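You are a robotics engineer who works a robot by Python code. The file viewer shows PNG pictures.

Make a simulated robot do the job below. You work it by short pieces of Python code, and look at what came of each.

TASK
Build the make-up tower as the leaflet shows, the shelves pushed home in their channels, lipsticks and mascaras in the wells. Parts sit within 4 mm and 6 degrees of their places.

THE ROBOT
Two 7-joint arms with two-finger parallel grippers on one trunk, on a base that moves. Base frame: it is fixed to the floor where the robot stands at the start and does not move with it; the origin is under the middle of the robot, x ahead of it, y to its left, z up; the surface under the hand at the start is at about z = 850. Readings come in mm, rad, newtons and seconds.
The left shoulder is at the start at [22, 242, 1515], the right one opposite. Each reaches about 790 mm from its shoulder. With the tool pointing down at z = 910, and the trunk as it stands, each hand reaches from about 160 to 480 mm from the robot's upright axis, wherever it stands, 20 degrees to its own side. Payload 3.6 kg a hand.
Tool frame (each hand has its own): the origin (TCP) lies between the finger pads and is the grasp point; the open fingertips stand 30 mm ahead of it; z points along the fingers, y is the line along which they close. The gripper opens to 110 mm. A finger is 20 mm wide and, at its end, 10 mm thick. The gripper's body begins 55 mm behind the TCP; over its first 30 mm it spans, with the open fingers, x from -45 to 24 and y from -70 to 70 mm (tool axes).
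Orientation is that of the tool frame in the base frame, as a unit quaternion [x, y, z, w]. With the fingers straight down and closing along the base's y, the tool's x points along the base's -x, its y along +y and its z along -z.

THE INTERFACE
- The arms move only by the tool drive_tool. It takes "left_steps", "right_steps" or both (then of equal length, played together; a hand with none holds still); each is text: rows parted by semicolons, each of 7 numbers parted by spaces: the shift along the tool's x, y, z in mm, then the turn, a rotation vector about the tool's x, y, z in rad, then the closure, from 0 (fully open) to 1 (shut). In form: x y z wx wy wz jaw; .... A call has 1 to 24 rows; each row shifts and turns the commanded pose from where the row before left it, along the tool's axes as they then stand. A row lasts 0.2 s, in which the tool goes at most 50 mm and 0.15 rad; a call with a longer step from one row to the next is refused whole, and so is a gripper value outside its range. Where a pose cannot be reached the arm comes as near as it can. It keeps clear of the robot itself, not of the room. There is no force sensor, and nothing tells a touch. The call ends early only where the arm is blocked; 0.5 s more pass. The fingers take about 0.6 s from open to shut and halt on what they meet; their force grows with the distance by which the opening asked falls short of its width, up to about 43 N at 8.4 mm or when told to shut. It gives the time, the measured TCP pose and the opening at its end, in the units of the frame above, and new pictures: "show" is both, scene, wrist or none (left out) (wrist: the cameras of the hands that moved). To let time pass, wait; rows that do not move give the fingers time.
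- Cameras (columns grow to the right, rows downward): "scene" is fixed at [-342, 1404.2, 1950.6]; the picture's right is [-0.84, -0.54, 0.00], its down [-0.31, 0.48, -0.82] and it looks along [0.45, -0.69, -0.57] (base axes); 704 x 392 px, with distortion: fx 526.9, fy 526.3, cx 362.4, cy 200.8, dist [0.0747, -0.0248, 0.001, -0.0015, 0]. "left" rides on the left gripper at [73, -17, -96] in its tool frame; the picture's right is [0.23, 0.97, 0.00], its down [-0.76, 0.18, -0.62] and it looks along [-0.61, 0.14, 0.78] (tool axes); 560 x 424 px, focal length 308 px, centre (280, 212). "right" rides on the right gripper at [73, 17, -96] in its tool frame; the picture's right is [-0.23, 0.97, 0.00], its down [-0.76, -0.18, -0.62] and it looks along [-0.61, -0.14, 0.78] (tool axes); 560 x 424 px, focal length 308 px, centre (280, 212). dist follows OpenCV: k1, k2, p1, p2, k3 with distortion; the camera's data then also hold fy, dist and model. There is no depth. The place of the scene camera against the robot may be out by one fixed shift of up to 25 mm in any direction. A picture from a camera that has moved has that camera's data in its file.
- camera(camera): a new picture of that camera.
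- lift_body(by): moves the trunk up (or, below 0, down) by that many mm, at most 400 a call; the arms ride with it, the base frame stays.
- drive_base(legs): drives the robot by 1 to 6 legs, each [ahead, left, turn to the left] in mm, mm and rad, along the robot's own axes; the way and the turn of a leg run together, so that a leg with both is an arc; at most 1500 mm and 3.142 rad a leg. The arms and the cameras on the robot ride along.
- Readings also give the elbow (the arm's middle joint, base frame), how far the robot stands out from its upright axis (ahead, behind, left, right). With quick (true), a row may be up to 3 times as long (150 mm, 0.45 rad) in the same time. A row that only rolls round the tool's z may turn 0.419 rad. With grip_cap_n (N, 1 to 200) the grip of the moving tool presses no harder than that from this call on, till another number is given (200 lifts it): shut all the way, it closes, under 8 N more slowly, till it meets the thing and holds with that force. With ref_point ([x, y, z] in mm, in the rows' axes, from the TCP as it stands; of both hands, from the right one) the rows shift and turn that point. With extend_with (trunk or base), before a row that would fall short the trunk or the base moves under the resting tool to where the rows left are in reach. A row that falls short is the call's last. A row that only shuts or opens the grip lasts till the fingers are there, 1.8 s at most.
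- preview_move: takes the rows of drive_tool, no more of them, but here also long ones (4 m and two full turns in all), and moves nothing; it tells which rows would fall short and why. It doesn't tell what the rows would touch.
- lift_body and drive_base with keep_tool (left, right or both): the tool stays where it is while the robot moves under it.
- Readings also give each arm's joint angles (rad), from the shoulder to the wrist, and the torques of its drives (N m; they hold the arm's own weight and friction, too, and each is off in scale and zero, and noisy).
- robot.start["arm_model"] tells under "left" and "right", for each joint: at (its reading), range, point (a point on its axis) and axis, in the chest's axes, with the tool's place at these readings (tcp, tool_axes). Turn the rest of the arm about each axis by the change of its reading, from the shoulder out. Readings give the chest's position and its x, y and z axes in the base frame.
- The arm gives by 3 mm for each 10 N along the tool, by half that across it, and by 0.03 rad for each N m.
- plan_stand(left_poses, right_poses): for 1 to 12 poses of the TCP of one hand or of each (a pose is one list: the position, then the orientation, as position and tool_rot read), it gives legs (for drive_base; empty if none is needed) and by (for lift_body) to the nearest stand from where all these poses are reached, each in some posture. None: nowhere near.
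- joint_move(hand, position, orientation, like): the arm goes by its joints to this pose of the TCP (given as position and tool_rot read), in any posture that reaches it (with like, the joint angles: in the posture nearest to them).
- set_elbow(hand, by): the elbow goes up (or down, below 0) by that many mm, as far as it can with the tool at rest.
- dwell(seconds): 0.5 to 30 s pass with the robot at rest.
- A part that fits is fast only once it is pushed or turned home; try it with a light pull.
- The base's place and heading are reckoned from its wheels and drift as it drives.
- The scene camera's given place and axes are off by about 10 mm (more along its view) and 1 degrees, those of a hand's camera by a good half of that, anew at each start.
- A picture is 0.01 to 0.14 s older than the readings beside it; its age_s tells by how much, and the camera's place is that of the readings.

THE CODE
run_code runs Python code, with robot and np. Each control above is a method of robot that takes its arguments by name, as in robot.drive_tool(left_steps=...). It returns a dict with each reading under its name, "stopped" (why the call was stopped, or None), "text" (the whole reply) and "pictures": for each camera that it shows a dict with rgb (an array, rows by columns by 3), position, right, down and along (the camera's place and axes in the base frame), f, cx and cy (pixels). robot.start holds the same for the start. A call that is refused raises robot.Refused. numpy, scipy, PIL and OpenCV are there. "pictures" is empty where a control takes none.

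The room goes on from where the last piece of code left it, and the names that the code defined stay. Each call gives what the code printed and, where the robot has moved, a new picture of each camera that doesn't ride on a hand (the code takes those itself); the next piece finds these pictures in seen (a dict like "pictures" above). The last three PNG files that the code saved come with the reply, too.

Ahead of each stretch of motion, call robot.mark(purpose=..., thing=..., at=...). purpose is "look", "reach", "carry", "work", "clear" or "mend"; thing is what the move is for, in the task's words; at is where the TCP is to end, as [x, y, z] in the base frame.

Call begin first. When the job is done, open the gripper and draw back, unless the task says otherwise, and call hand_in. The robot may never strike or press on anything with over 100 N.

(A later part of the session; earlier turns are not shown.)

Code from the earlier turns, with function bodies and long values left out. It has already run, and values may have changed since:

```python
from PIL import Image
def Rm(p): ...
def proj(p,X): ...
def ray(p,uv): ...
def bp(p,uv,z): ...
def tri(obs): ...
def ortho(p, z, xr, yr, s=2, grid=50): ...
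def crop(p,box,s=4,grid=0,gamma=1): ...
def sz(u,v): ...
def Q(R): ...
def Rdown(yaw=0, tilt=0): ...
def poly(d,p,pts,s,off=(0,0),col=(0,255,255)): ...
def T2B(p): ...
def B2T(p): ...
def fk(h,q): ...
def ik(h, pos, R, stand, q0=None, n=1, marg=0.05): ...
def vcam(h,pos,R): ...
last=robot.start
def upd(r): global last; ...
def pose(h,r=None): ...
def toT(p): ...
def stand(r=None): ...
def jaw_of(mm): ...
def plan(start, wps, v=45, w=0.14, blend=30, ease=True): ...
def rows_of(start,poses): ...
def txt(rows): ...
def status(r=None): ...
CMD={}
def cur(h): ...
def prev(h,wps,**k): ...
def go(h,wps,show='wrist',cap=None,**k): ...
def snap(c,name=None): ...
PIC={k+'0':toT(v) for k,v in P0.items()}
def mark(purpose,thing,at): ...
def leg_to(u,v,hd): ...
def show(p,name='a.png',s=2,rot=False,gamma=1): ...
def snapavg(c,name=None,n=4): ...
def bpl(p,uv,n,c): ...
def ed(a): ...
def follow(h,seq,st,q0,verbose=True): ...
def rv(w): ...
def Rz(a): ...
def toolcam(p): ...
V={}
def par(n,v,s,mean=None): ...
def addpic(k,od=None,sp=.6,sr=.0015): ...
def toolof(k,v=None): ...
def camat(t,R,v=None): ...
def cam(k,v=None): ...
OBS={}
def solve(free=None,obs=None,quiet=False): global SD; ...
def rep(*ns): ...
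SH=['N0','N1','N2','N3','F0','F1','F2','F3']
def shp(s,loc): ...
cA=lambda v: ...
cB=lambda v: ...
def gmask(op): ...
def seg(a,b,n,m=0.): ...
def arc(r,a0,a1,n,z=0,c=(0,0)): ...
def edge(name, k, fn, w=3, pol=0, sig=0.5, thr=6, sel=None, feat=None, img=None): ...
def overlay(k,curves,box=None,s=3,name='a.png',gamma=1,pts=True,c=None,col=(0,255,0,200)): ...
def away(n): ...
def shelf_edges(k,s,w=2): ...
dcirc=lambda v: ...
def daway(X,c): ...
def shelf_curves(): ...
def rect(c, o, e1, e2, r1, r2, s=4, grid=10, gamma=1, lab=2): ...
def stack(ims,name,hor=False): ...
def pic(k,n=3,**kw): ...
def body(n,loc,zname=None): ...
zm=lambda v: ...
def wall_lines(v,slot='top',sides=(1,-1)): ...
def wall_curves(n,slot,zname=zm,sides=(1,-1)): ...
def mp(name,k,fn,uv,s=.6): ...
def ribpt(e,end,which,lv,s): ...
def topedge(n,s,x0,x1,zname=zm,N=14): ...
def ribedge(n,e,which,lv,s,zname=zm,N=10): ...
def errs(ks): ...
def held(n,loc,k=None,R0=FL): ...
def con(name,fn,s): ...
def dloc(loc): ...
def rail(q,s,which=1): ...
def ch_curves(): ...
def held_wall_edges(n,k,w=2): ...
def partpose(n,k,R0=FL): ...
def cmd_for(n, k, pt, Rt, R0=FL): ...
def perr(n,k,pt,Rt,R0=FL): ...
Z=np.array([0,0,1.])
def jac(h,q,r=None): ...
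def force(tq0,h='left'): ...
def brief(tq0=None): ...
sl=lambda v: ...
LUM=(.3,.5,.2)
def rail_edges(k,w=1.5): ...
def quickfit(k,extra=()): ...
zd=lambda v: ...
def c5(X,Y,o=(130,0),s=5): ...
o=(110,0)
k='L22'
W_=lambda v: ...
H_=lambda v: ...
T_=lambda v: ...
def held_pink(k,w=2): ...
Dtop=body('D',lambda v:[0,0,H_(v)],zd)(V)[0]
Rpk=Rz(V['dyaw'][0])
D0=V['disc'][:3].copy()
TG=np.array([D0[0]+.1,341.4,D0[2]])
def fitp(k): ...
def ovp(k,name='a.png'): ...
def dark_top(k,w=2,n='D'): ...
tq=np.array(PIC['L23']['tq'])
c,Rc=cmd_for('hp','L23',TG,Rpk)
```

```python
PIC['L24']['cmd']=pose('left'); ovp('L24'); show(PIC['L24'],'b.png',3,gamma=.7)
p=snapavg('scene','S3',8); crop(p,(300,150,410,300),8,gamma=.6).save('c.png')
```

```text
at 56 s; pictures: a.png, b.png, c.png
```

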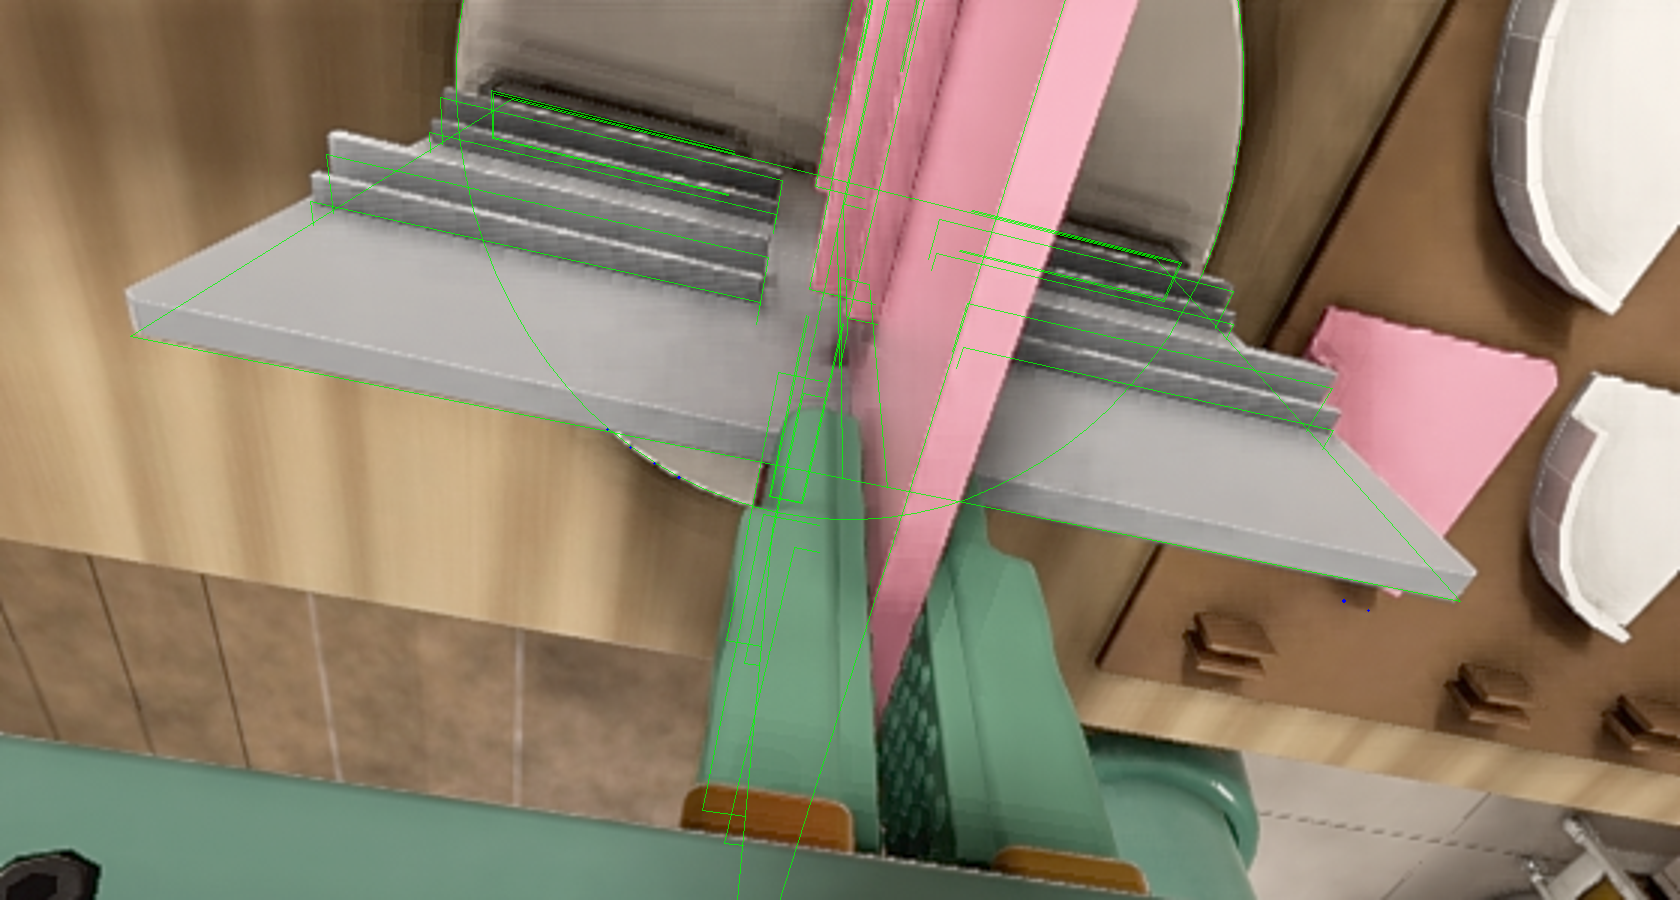

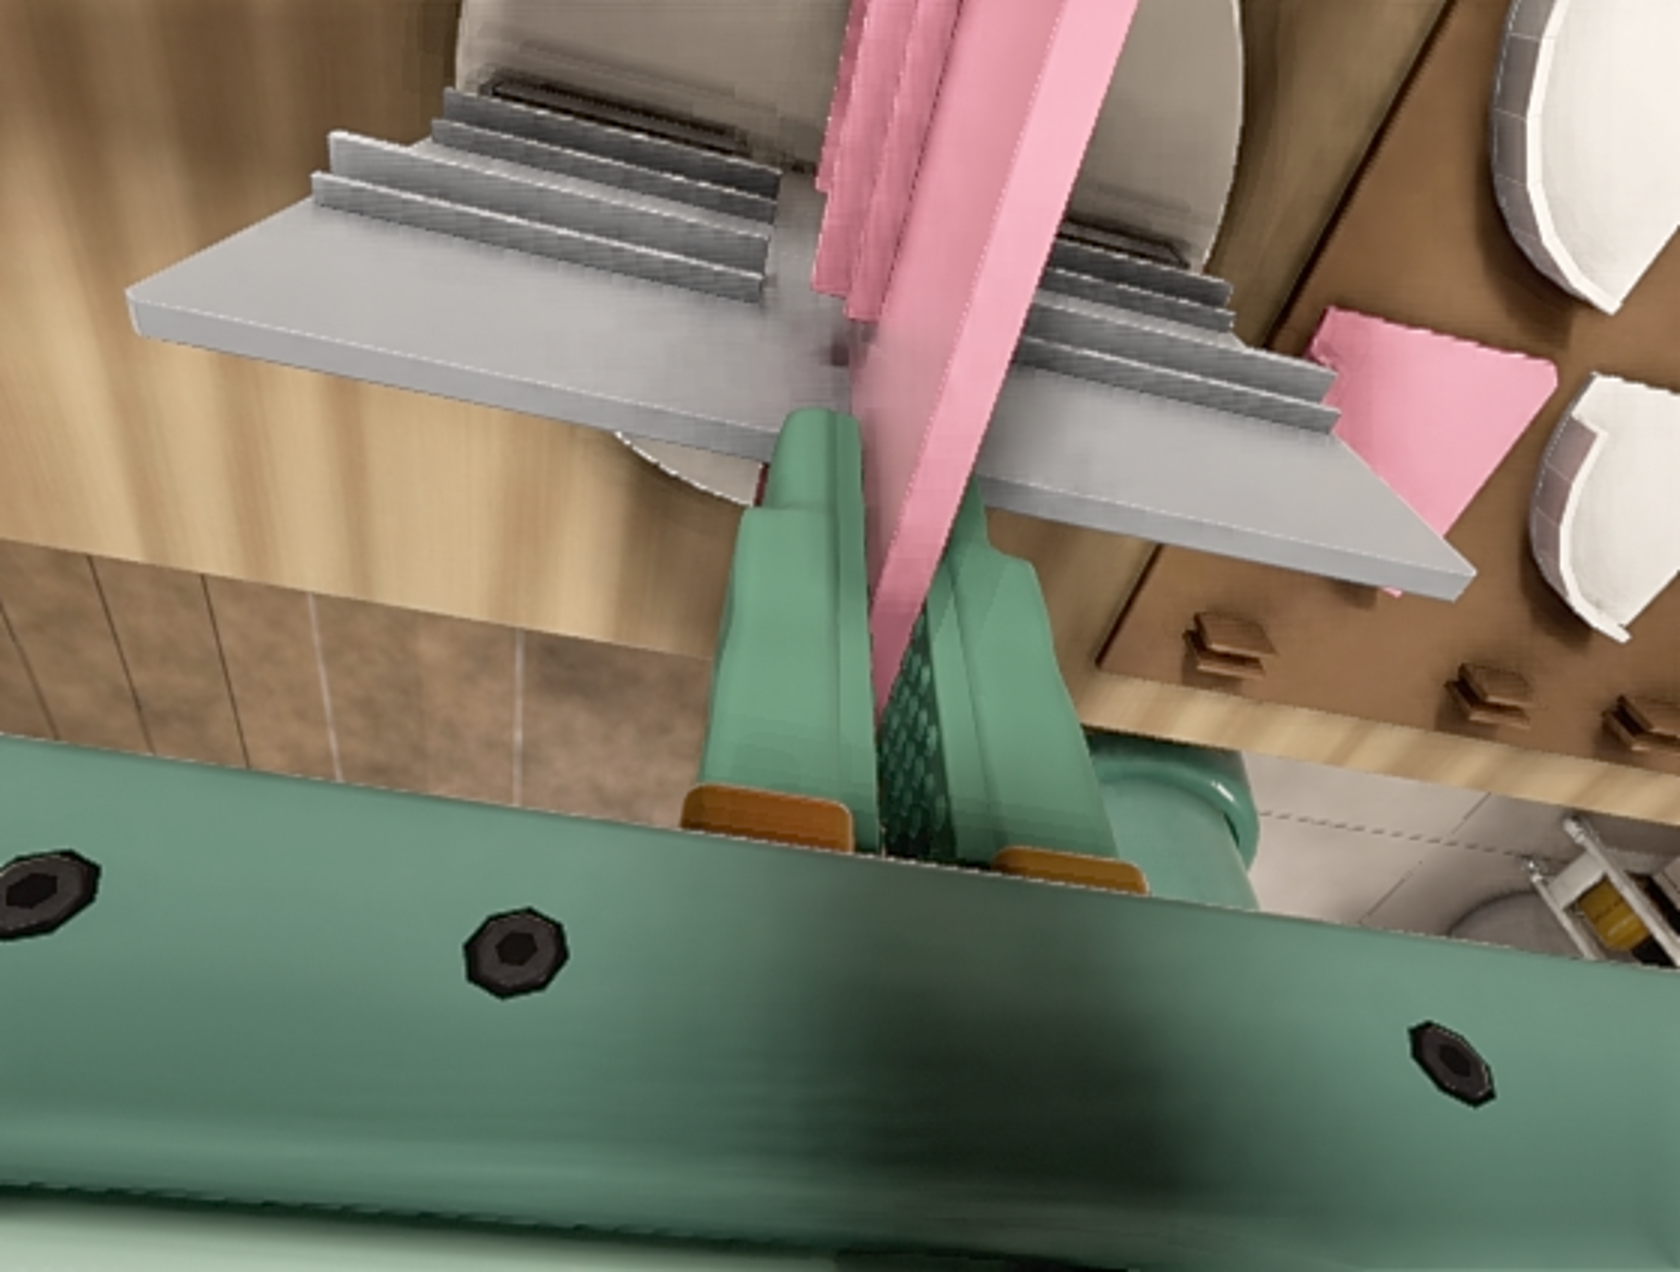

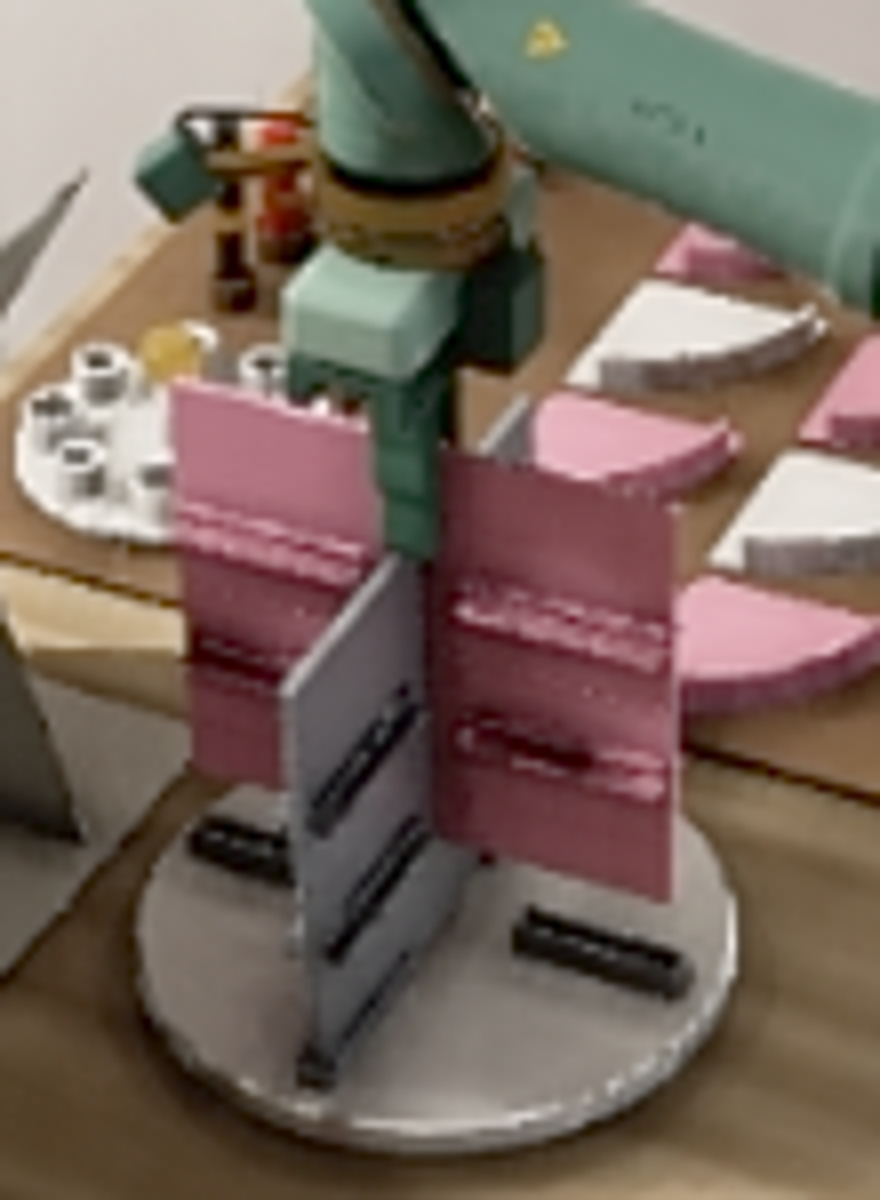

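```python
for n in list(OBS):
    if n.endswith('@L24'): OBS.pop(n)
V['n_L24'][:]=0
CMD['left']=pose('left'); 
pn,Rn=partpose('hp','L24'); print(pn-TG)
c,Rc=cmd_for('hp','L24',TG,Rpk); print(c)
mark('mend','pink wall',c+98*Z)
r=go('left',[(c+50*Z,Rc,1,6),(c+98*Z,Rc,1,16)],show=None,blend=0); brief(tq)
p=pic('L25'); fitp('L25'); perr('hp','L25',TG,Rpk); errs(['L25']); rep('n_L25'); ovp('L25')
```

```text
[ 3.04367911  2.29883173 43.30918419]
[ 431.74205794  341.60274548 1037.49040747]
at [ 430.8  342.  1135. ] lag [-1.   0.4 -0.5] open 4.6 F [-0.2 -1.5 -0.4] None
part off [ 0.34  0.21 95.02] rot mrad [ 3.8 -1.9  3.7]
L25 [ 432.  342. 1135.] [-0.8  -0.64 -2.3 ] [ 3.  -5.5  3.5]
n_L25 [0.0771, -0.4448, -1.7334, -0.0003, 0.0004, 0.0013] +- [0.117, 0.244, 0.256, 0.001, 0.001, 0.001]
at 58 s; pictures: scene, a.png
```

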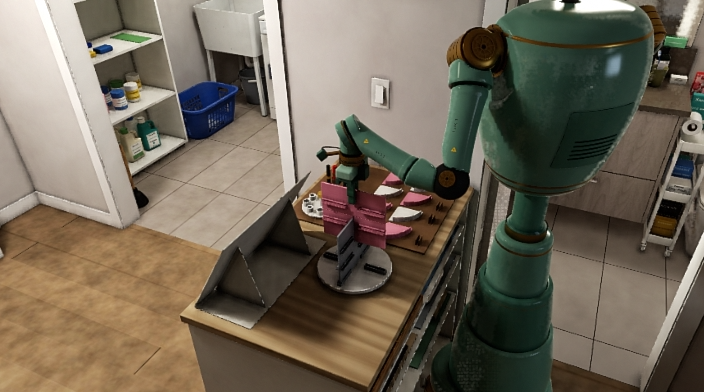

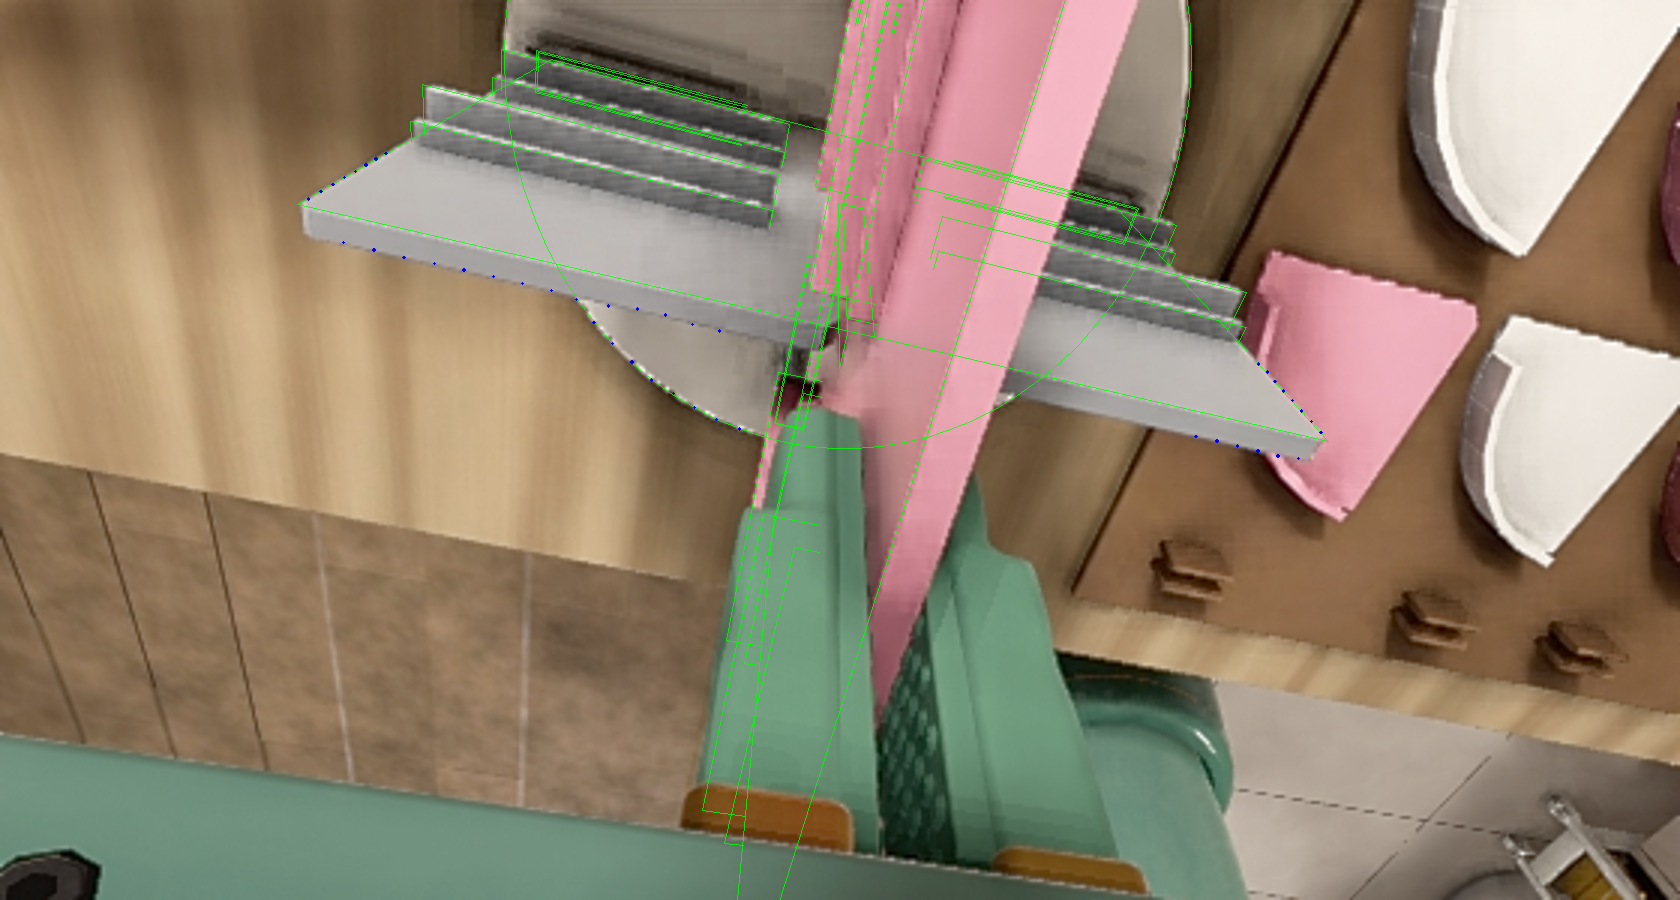

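```python
tq=np.array(last['left_joint torques'])
dv=np.array([0,11.,0])
mark('mend','pink wall',c+dv+90*Z)
r=go('left',[(c+dv+98*Z,Rc,1,6),(c+dv+89*Z,Rc,1,4)],show=None,blend=0); brief(tq)
p=pic('L26'); fitp('L26'); perr('hp','L26',TG,Rpk); errs(['L26']); rep('n_L26'); ovp('L26')
```

```text
at [ 430.8  352.8 1129.1] lag [-0.9  0.2  2.6] open 4.6 F [ 0.7  2.7 -9.8] None
part off [ 1.25  9.15 89.37] rot mrad [-5.4 -8.   4. ]
L26 [ 432.  353. 1126.] [-0.92 -1.14  1.05] [ -6.1 -11.6   3.7]
n_L26 [0.5317, -0.9754, -1.6412, 0.0004, -0.0001, 0.0034] +- [0.117, 0.235, 0.273, 0.001, 0.001, 0.001]
at 59 s; pictures: scene, a.png
```

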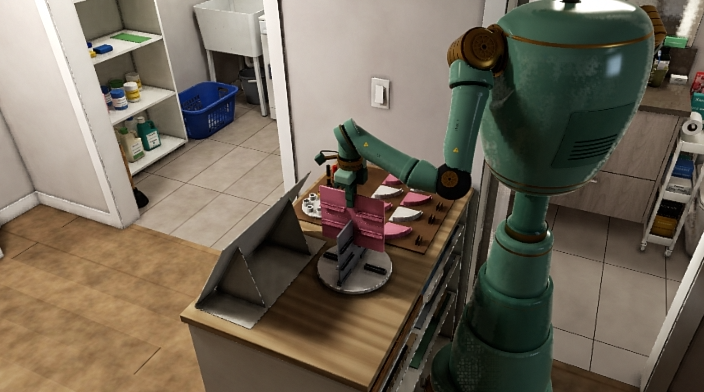

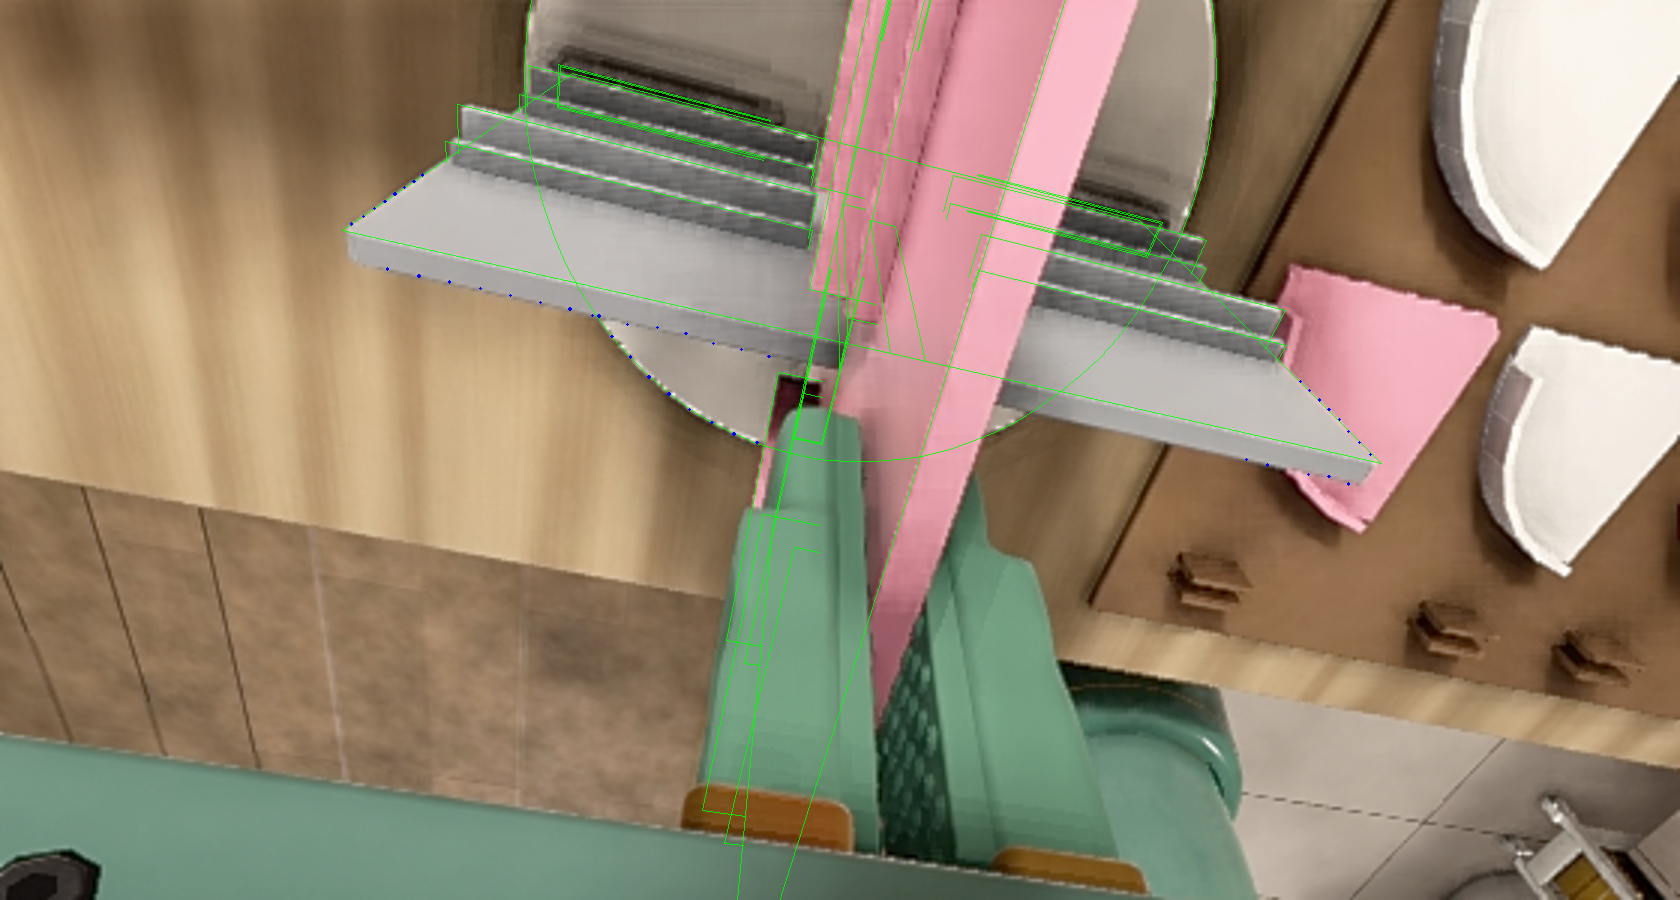

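```python
du=Rpk@[22.,0,0]
mark('mend','pink wall',c+dv+du+91*Z)
r=go('left',[(c+dv+91*Z,Rc,1,4)],show=None,blend=0)
r=go('left',[(None,None,jaw_of(11))],show=None)
r=go('left',[(c+dv+du+91.3*Z,Rc,None,10)],show=None,blend=0)
r=go('left',[(None,None,1.)],show=None); brief(tq)
p=pic('L27',5); fitp('L27')
par('hp2',V['hp']+[-22,0,0,0,0,0],[4,1.5,1,.01,.04,.01])
overlay('L27',[held('hp2',lambda v,l=l:l,'L27')(V) for l in wall_lines(V,'bot',(1,))]+wall_curves('D','top',zd,sides=(-1,))+ch_curves()+[dcirc(V)],(110,0,470,240),5,'a.png',gamma=.7)
```

```text
at [ 451.5  353.2 1127.9] lag [-2.3  0.7 -0.9] open 4.6 F [ 1.7  1.2 -3.4] None
at 63 s; pictures: scene, a.png
```

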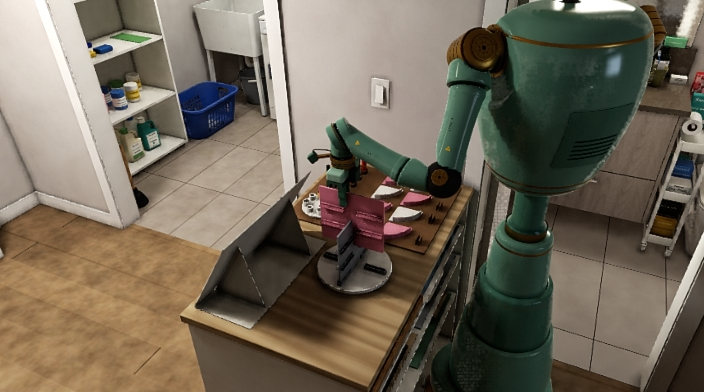

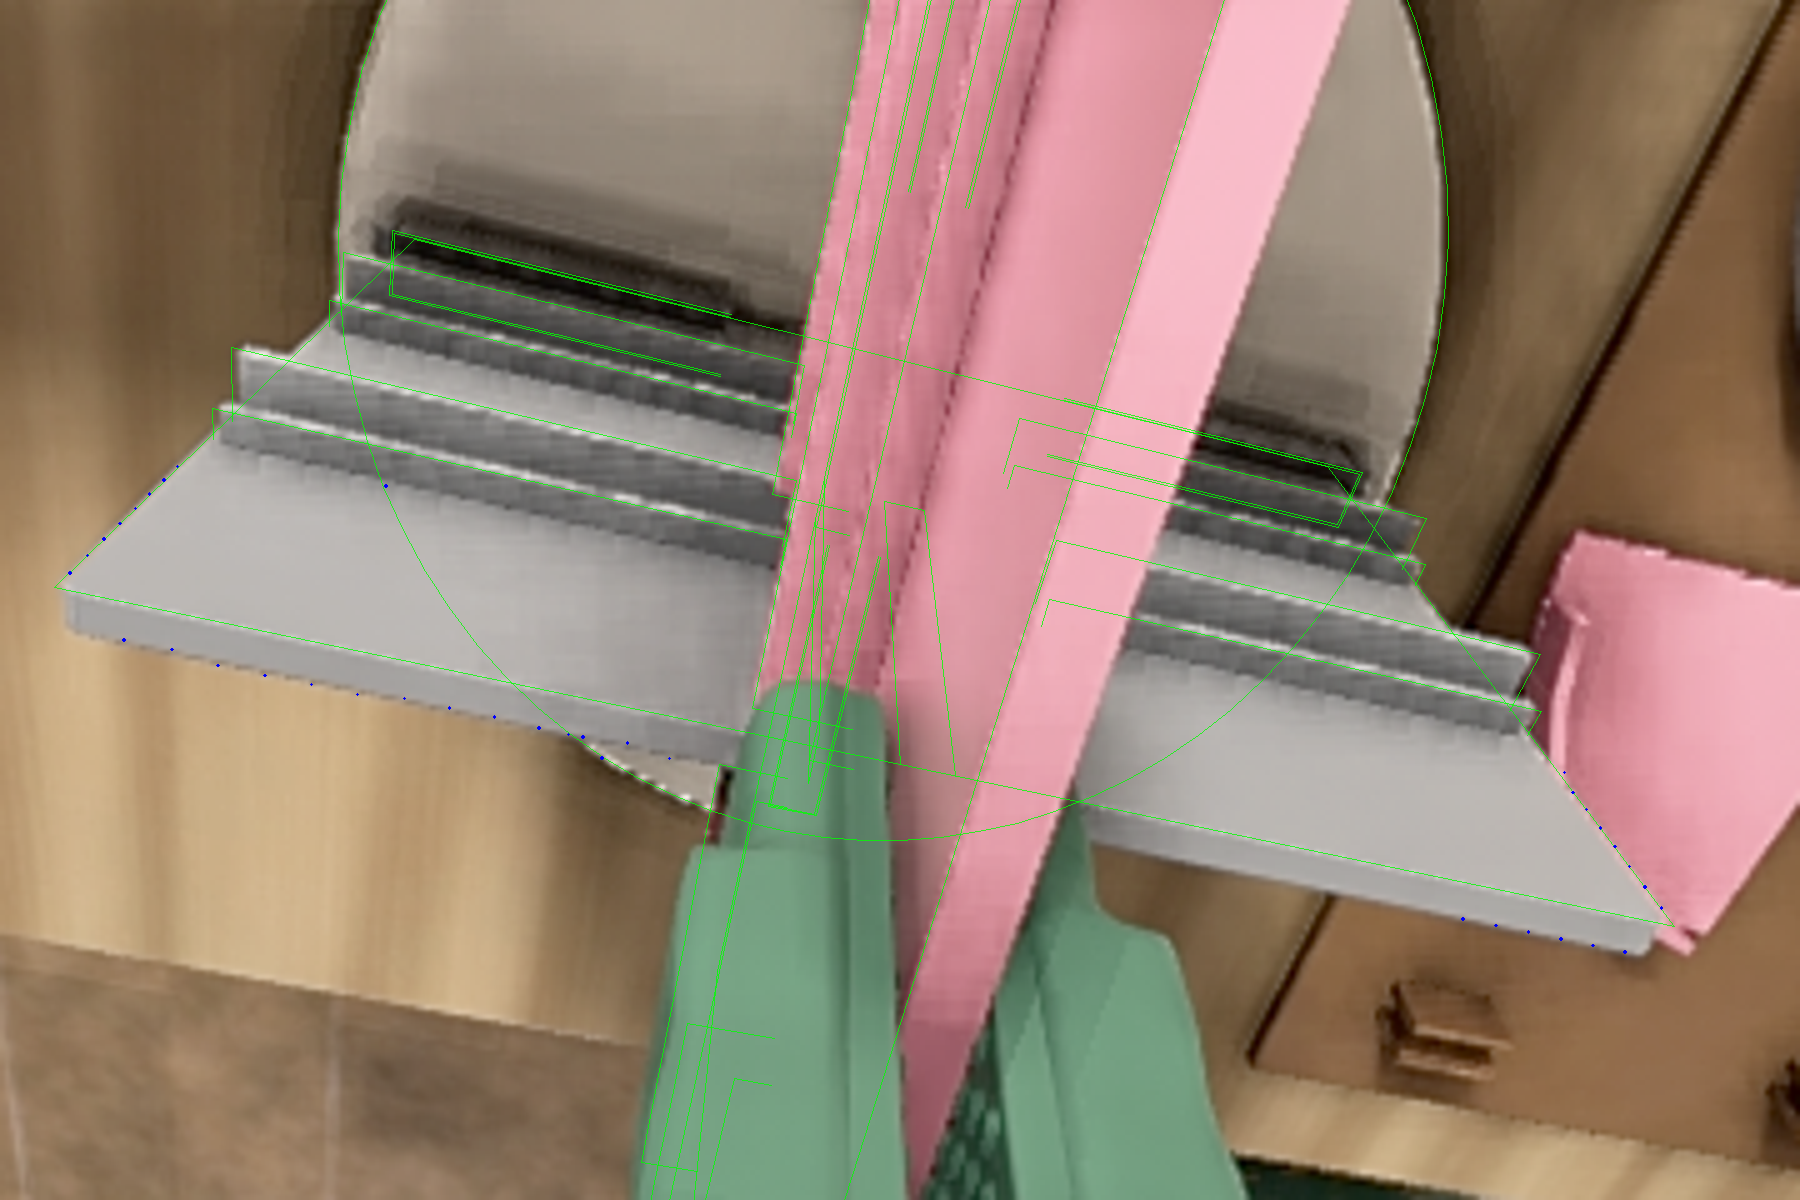

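```python
def hit(X,cpos,boxes,m=0.):
    X=np.atleast_2d(X); out=np.zeros(len(X),bool)
    for (t,R,lo,hi) in boxes:
        o=(cpos-t)@R; d=(X-cpos)@R; d=np.where(abs(d)<1e-9,1e-9,d)
        t1=(np.array(lo)-m-o)/d; t2=(np.array(hi)+m-o)/d
        tn=np.minimum(t1,t2).max(1); tf=np.maximum(t1,t2).min(1); L=np.linalg.norm(X-cpos,axis=1)
        out|=(tn<tf)&(tn<1-(3*m+2.5)/L)&(tf>0)
    return out
def wall_boxes(t,R):
    W,H,T=V['wd']; h1,d1,h2,d2,pt,x0,x1=V['rib']; B=[(t,R,(-W/2,-T/2,0),(W/2,T/2,H))]
    for lv in (0,pt):
        for a,b in((x0,x1),(-x1,-x0)):
            B.append((t,R,(a,-T/2-d1,h1+lv-3),(b,T/2+d1,h1+lv))); B.append((t,R,(a,-T/2-d2,h2+lv-3),(b,T/2+d2,h2+lv)))
    return B
def bpose(n,zname=zd): a=V[n]; return np.array([a[0],a[1],a[2]+zname(V)]),Rz(a[3])@rv([a[4],a[5],0])
def disc_edge(k,B,w=2):
    return edge('disc',k,dcirc,w,sel=lambda X,c:daway(X,c)&~hit(X,c['position'],B,3),sig=.4)
def fitp2(k,n='hp2'):
    for nm in list(OBS):
        if nm.endswith('@'+k) and nm[0]=='D': OBS.pop(nm)
    for w in (3,1.5):
        B=wall_boxes(*bpose('D'))+wall_boxes(*partpose(n,k)); disc_edge(k,B,w); shelf_edges(k,'N0',w)
        solve(['n_'+k],[o for o in OBS if o.endswith('@'+k)],quiet=True)
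for k in ['L23','L25','L26']: fitp2(k,'hp')
o=(110,0); k='L27'; fitp2(k)
mp('hq0',k,held('hp2',ribpt(1,0,0,0,1),k),c5(776,492,o),.6); mp('hq1',k,held('hp2',ribpt(-1,0,0,0,1),k),c5(722,766,o),.6)
con('hqc',lambda v:held('hp2',lambda v:[22,0,160])(v)[0,1],.3)
con('hqc2',lambda v:held('hp2',lambda v:[0,0,90],'L27')(v)[0]-held('hp',lambda v:[0,0,90],'L26')(v)[0],1.5)
held_wall_edges('hp2',k,2); solve(); rep('hp2','disc','D','wd','ext')
D0=V['disc'][:3].copy(); TG=np.array([D0[0]+.1,D0[1]+.5,D0[2]]); Rpk=Rz(V['dyaw'][0])
for k in ['L23','L25','L26']: perr('hp',k,TG,Rpk)
perr('hp2','L27',TG,Rpk)
c_old=CMD['left'][0].copy()
c,Rc=cmd_for('hp2','L27',TG,Rpk); print(c,c_old)
```

```text
iters 4 n 2147 rms 0.46 med 0.2
hp2 [-22.192, 0.054, 169.751, -0.0, -0.003, -0.001] +- [0.886, 0.284, 0.722, 0.002, 0.014, 0.003]
disc [430.236, 341.206, 868.035, 114.798] +- [0.202, 0.214, 0.55, 0.171]
D [430.341, 341.884, 0.043, 1.565, 0.001, 0.001] +- [0.291, 0.363, 0.196, 0.001, 0.002, 0.002]
wd [197.928, 181.78, 4.917] +- [0.633, 0.628, 0.038]
ext [-8.894, -2.1503, 8.7819, -0.0083, -0.0066, 0.0006] +- [0.29, 0.192, 0.43, 0.001, 0.001, 0.001]
part off [ 1.36  0.18 98.64] rot mrad [-1.3 -3.  -5.2]
part off [ 7.000e-01 -7.000e-02  9.633e+01] rot mrad [ 3.1 -2.6  2.1]
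part off [ 1.55  9.38 90.32] rot mrad [-7.1 -8.9  0.4]
part off [8.000e-02 1.070e+01 9.028e+01] rot mrad [0.6 0.9 1. ]
[ 453.50647404  341.84346654 1038.53102055] [ 453.74155861  352.45452206 1128.79040747]
at 63 s; pictures: none, as the robot has not moved
```

```python
mark('carry','pink wall',c)
r=go('left',[(c_old+6*Z,Rc,1,6),(c+96*Z,Rc,1,6),(c+82*Z,Rc,1,6)],show=None,blend=2); brief(tq)
if abs(force(tq)[2])<6:
    r=go('left',[(c+45*Z,Rc,1,13)],show=None,blend=0); brief(tq)
    if abs(force(tq)[2])<6:
        r=go('left',[(c+17*Z,Rc,1,11)],show=None,blend=0); brief(tq)
p=pic('L28'); fitp2('L28'); perr('hp2','L28',TG,Rpk); rep('n_L28')
def ovp(k,name='a.png'): overlay(k,[held('hp2',lambda v,l=l:l,k)(V) for l in wall_lines(V,'bot',(1,))]+wall_curves('D','top',zd,sides=(-1,))+ch_curves()+[dcirc(V)],(0,0,560,300),3,name,gamma=.7)
ovp('L28')
```

```text
at [ 452.8  342.1 1119.7] lag [-0.8  0.3 -0.8] open 4.6 F [ 2.4  0.7 -0.2] None
at [ 451.8  343.2 1081.6] lag [-1.7  1.4 -1.9] open 4.6 F [ 3.7  0.4 -0.8] None
at [ 452.1  341.5 1053.3] lag [-1.5 -0.3 -2.2] open 4.6 F [-0.  -1.8  2.3] None
part off [ 0.33  0.02 16.73] rot mrad [-0.2  0.8  1.9]
n_L28 [0.2812, 0.4007, 0.2382, -0.0, -0.0002, 0.0001] +- [0.344, 0.263, 0.243, 0.001, 0.001, 0.001]
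at 66 s; pictures: scene, a.png
```

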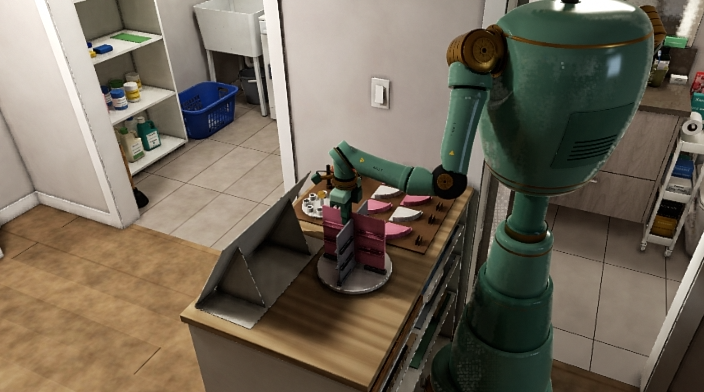

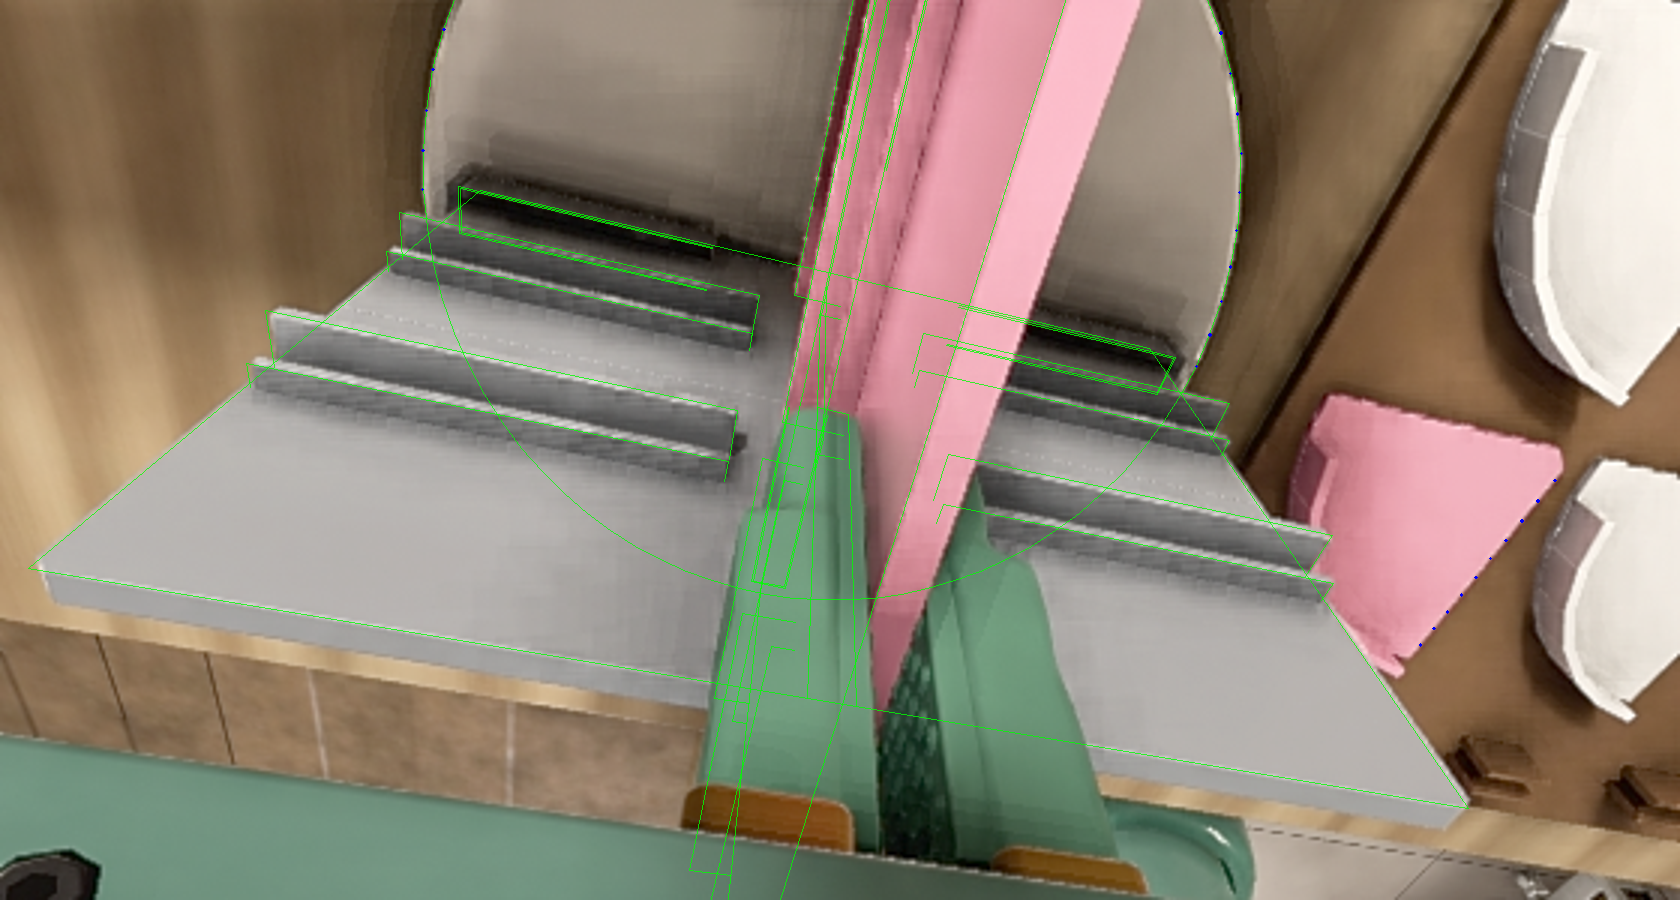

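```python
tq=np.array(last['left_joint torques'])
r=go('left',[(c+7*Z,Rc,1,5)],show=None,blend=0); brief(tq)
if abs(force(tq)[2])<6:
    mark('work','pink wall',c)
    r=go('left',[(c-6*Z,Rc,1,5)],show=None,blend=0); brief(tq)
p=pic('L29'); fitp2('L29'); perr('hp2','L29',TG,Rpk); rep('n_L29'); ovp('L29')
```

```text
at [ 453.2  341.4 1044.8] lag [-0.3 -0.5 -0.7] open 4.6 F [ 4.1  1.2 -4.6] None
at [ 452.   341.7 1039.5] lag [-1.5 -0.2  7. ] open 4.6 F [  3.9   0.7 -19.7] None
part off [0.72 0.04 0.7 ] rot mrad [ 0.  -1.  -0.8]
n_L29 [0.0325, -0.2682, -0.3727, -0.0003, -0.0001, 0.0] +- [0.333, 0.247, 0.232, 0.001, 0.001, 0.001]
at 69 s; pictures: scene, a.png
```

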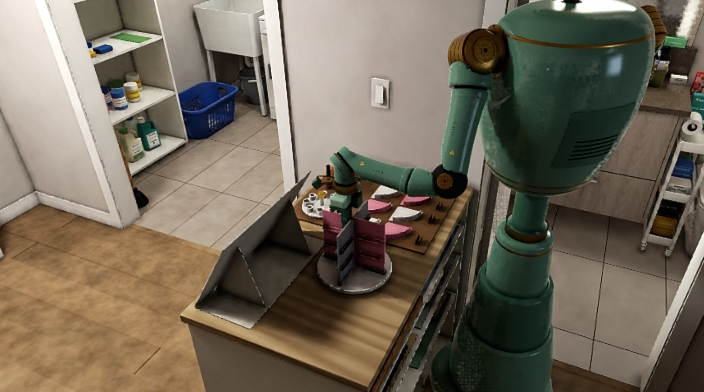

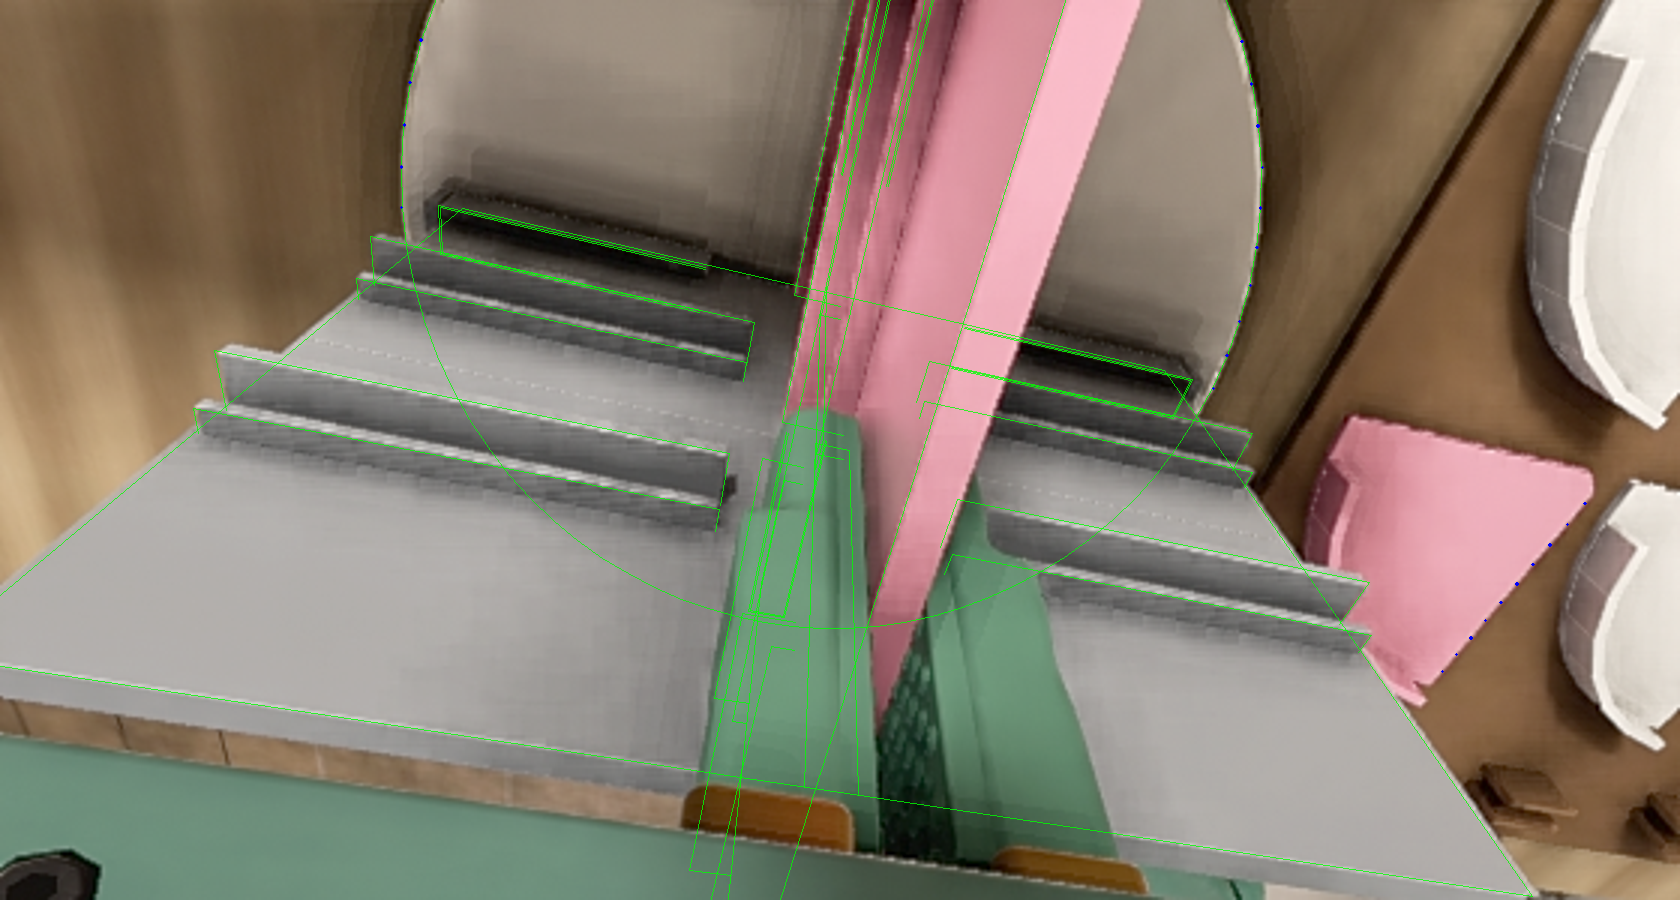

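```python
mark('work','pink wall',c)
r=go('left',[(c+2.8*Z,Rc,1,6)],show=None,blend=0); brief(tq)
p=pic('L30'); fitp2('L30'); perr('hp2','L30',TG,Rpk); rep('n_L30'); ovp('L30')
```

```text
at [ 452.1  342.5 1040.7] lag [-1.4  0.7 -0.6] open 4.6 F [0.1 0.8 0.9] None
part off [ 0.61 -0.17  2.5 ] rot mrad [-2.7 -0.3  0. ]
n_L30 [0.9141, -0.1124, 0.2042, -0.0001, -0.0012, -0.0] +- [0.334, 0.249, 0.233, 0.001, 0.001, 0.001]
at 69 s; pictures: scene, a.png
```

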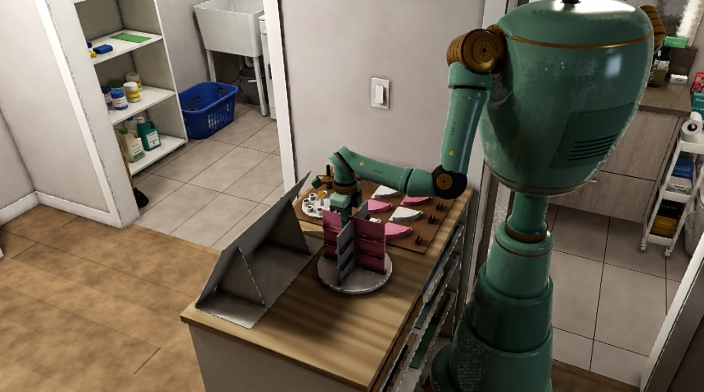

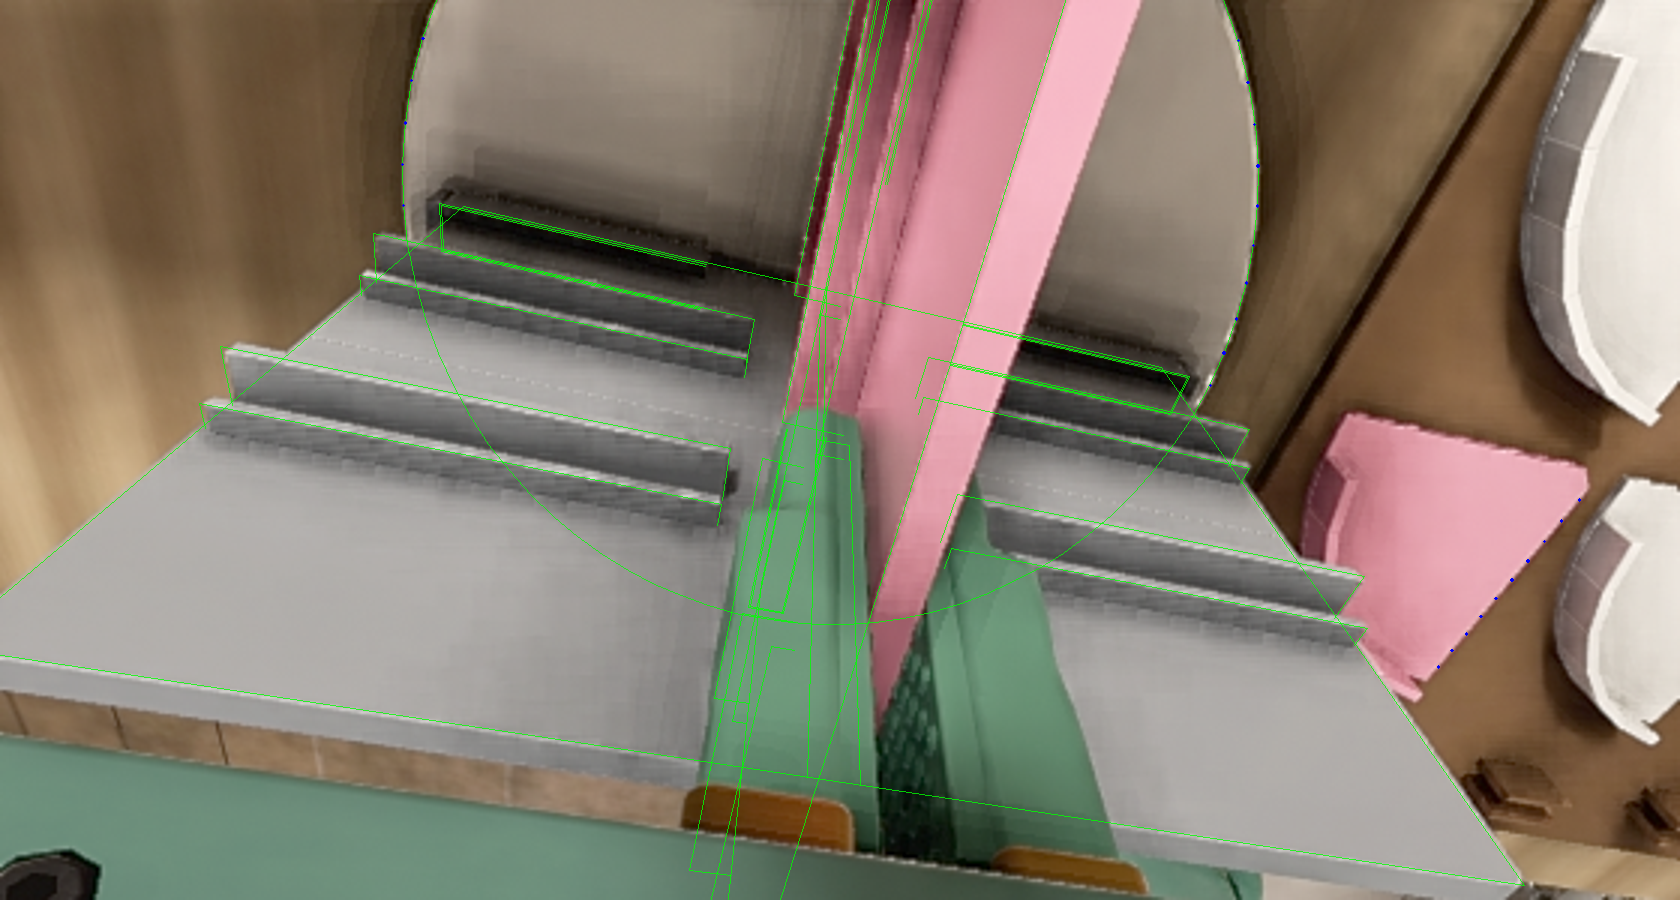

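```python
par('rim',[3,98,12,3],[3,3,5,1.5])   # centre offset, outer radius, height above the plate, thickness
def rimarc(which,a0=100,a1=170,n=22): return lambda v:arc(v['rim'][1]-which*v['rim'][3],a0,a1,n,v['rim'][2],(v['rim'][0],-v['rim'][0]))
def facing(s):
    def f(X,c):
        n=X[:,:2]-V[s][:2]; n/=np.linalg.norm(n,axis=1)[:,None]; d=c['position']-X; d/=np.linalg.norm(d,axis=1)[:,None]; return (n*d[:,:2]).sum(1)>.12
    return f
con('rimc',lambda v:v['rim'][1]-np.hypot(v['Ls'][0]+v['rim'][0],v['rim'][0]),.4)
for w in (5,2):
    for k,ss in [('L4',['F0','N1','F2']),('L5',['F2','N3']),('L6',['F2','N3']),('L20',['N1','F0','N3']),('L1',['F0','F2']),('L19',['F0']),('L3',['F0','F2'])]:
        for s in ss: edge(s+'R',k,shp(s,rimarc(0)),w,pol=-1,feat=LUM,sel=facing(s),thr=15)
    solve()
rep('rim','Ls','zs',*SH)
ims=[]
for k,s in [('L20','N1'),('L6','F2'),('L4','F0'),('L6','N2')]:
    a=V[s]; Zr=Rz(a[2]+np.radians(135)); ims.append(rect(cam(k),(a[0],a[1],V['zs'][0]+V['rim'][2]),Zr@[0,-1,0],Zr@[1,0,0],(-75,75),(50,110),6,gamma=1.3))
o=Image.new('RGB',(1800,720))
for i,im in enumerate(ims): o.paste(im,(900*(i%2),360*(i//2)))
o.save('a.png')
overlay('L20',shelf_curves()+[shp(s,rimarc(w))(V) for s in SH for w in (0,1)],(280,0,500,190),7,'b.png')
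crop(PIC['L29'],(470,0,560,260),6,gamma=1).save('c.png')
```

```text
iters 7 n 2366 rms 0.93 med 0.2
iters 4 n 2429 rms 0.49 med 0.2
rim [0.949, 91.613, 16.449, 3.0] +- [0.648, 0.878, 0.297, 1.5]
Ls [94.213] +- [0.172]
zs [859.374] +- [0.552]
N0 [426.803, 81.069, -0.012] +- [0.283, 0.292, 0.002]
N1 [425.781, -23.975, -0.011] +- [0.352, 0.359, 0.002]
N2 [424.609, -128.953, -0.01] +- [0.414, 0.426, 0.002]
N3 [423.5, -234.105, -0.01] +- [0.501, 0.531, 0.003]
F0 [541.952, 79.869, -0.009] +- [0.319, 0.302, 0.002]
F1 [540.786, -25.028, -0.009] +- [0.4, 0.374, 0.003]
F2 [539.75, -130.11, -0.009] +- [0.457, 0.441, 0.002]
F3 [538.395, -235.047, -0.011] +- [0.571, 0.564, 0.003]
at 69 s; pictures: a.png, b.png, c.png
```

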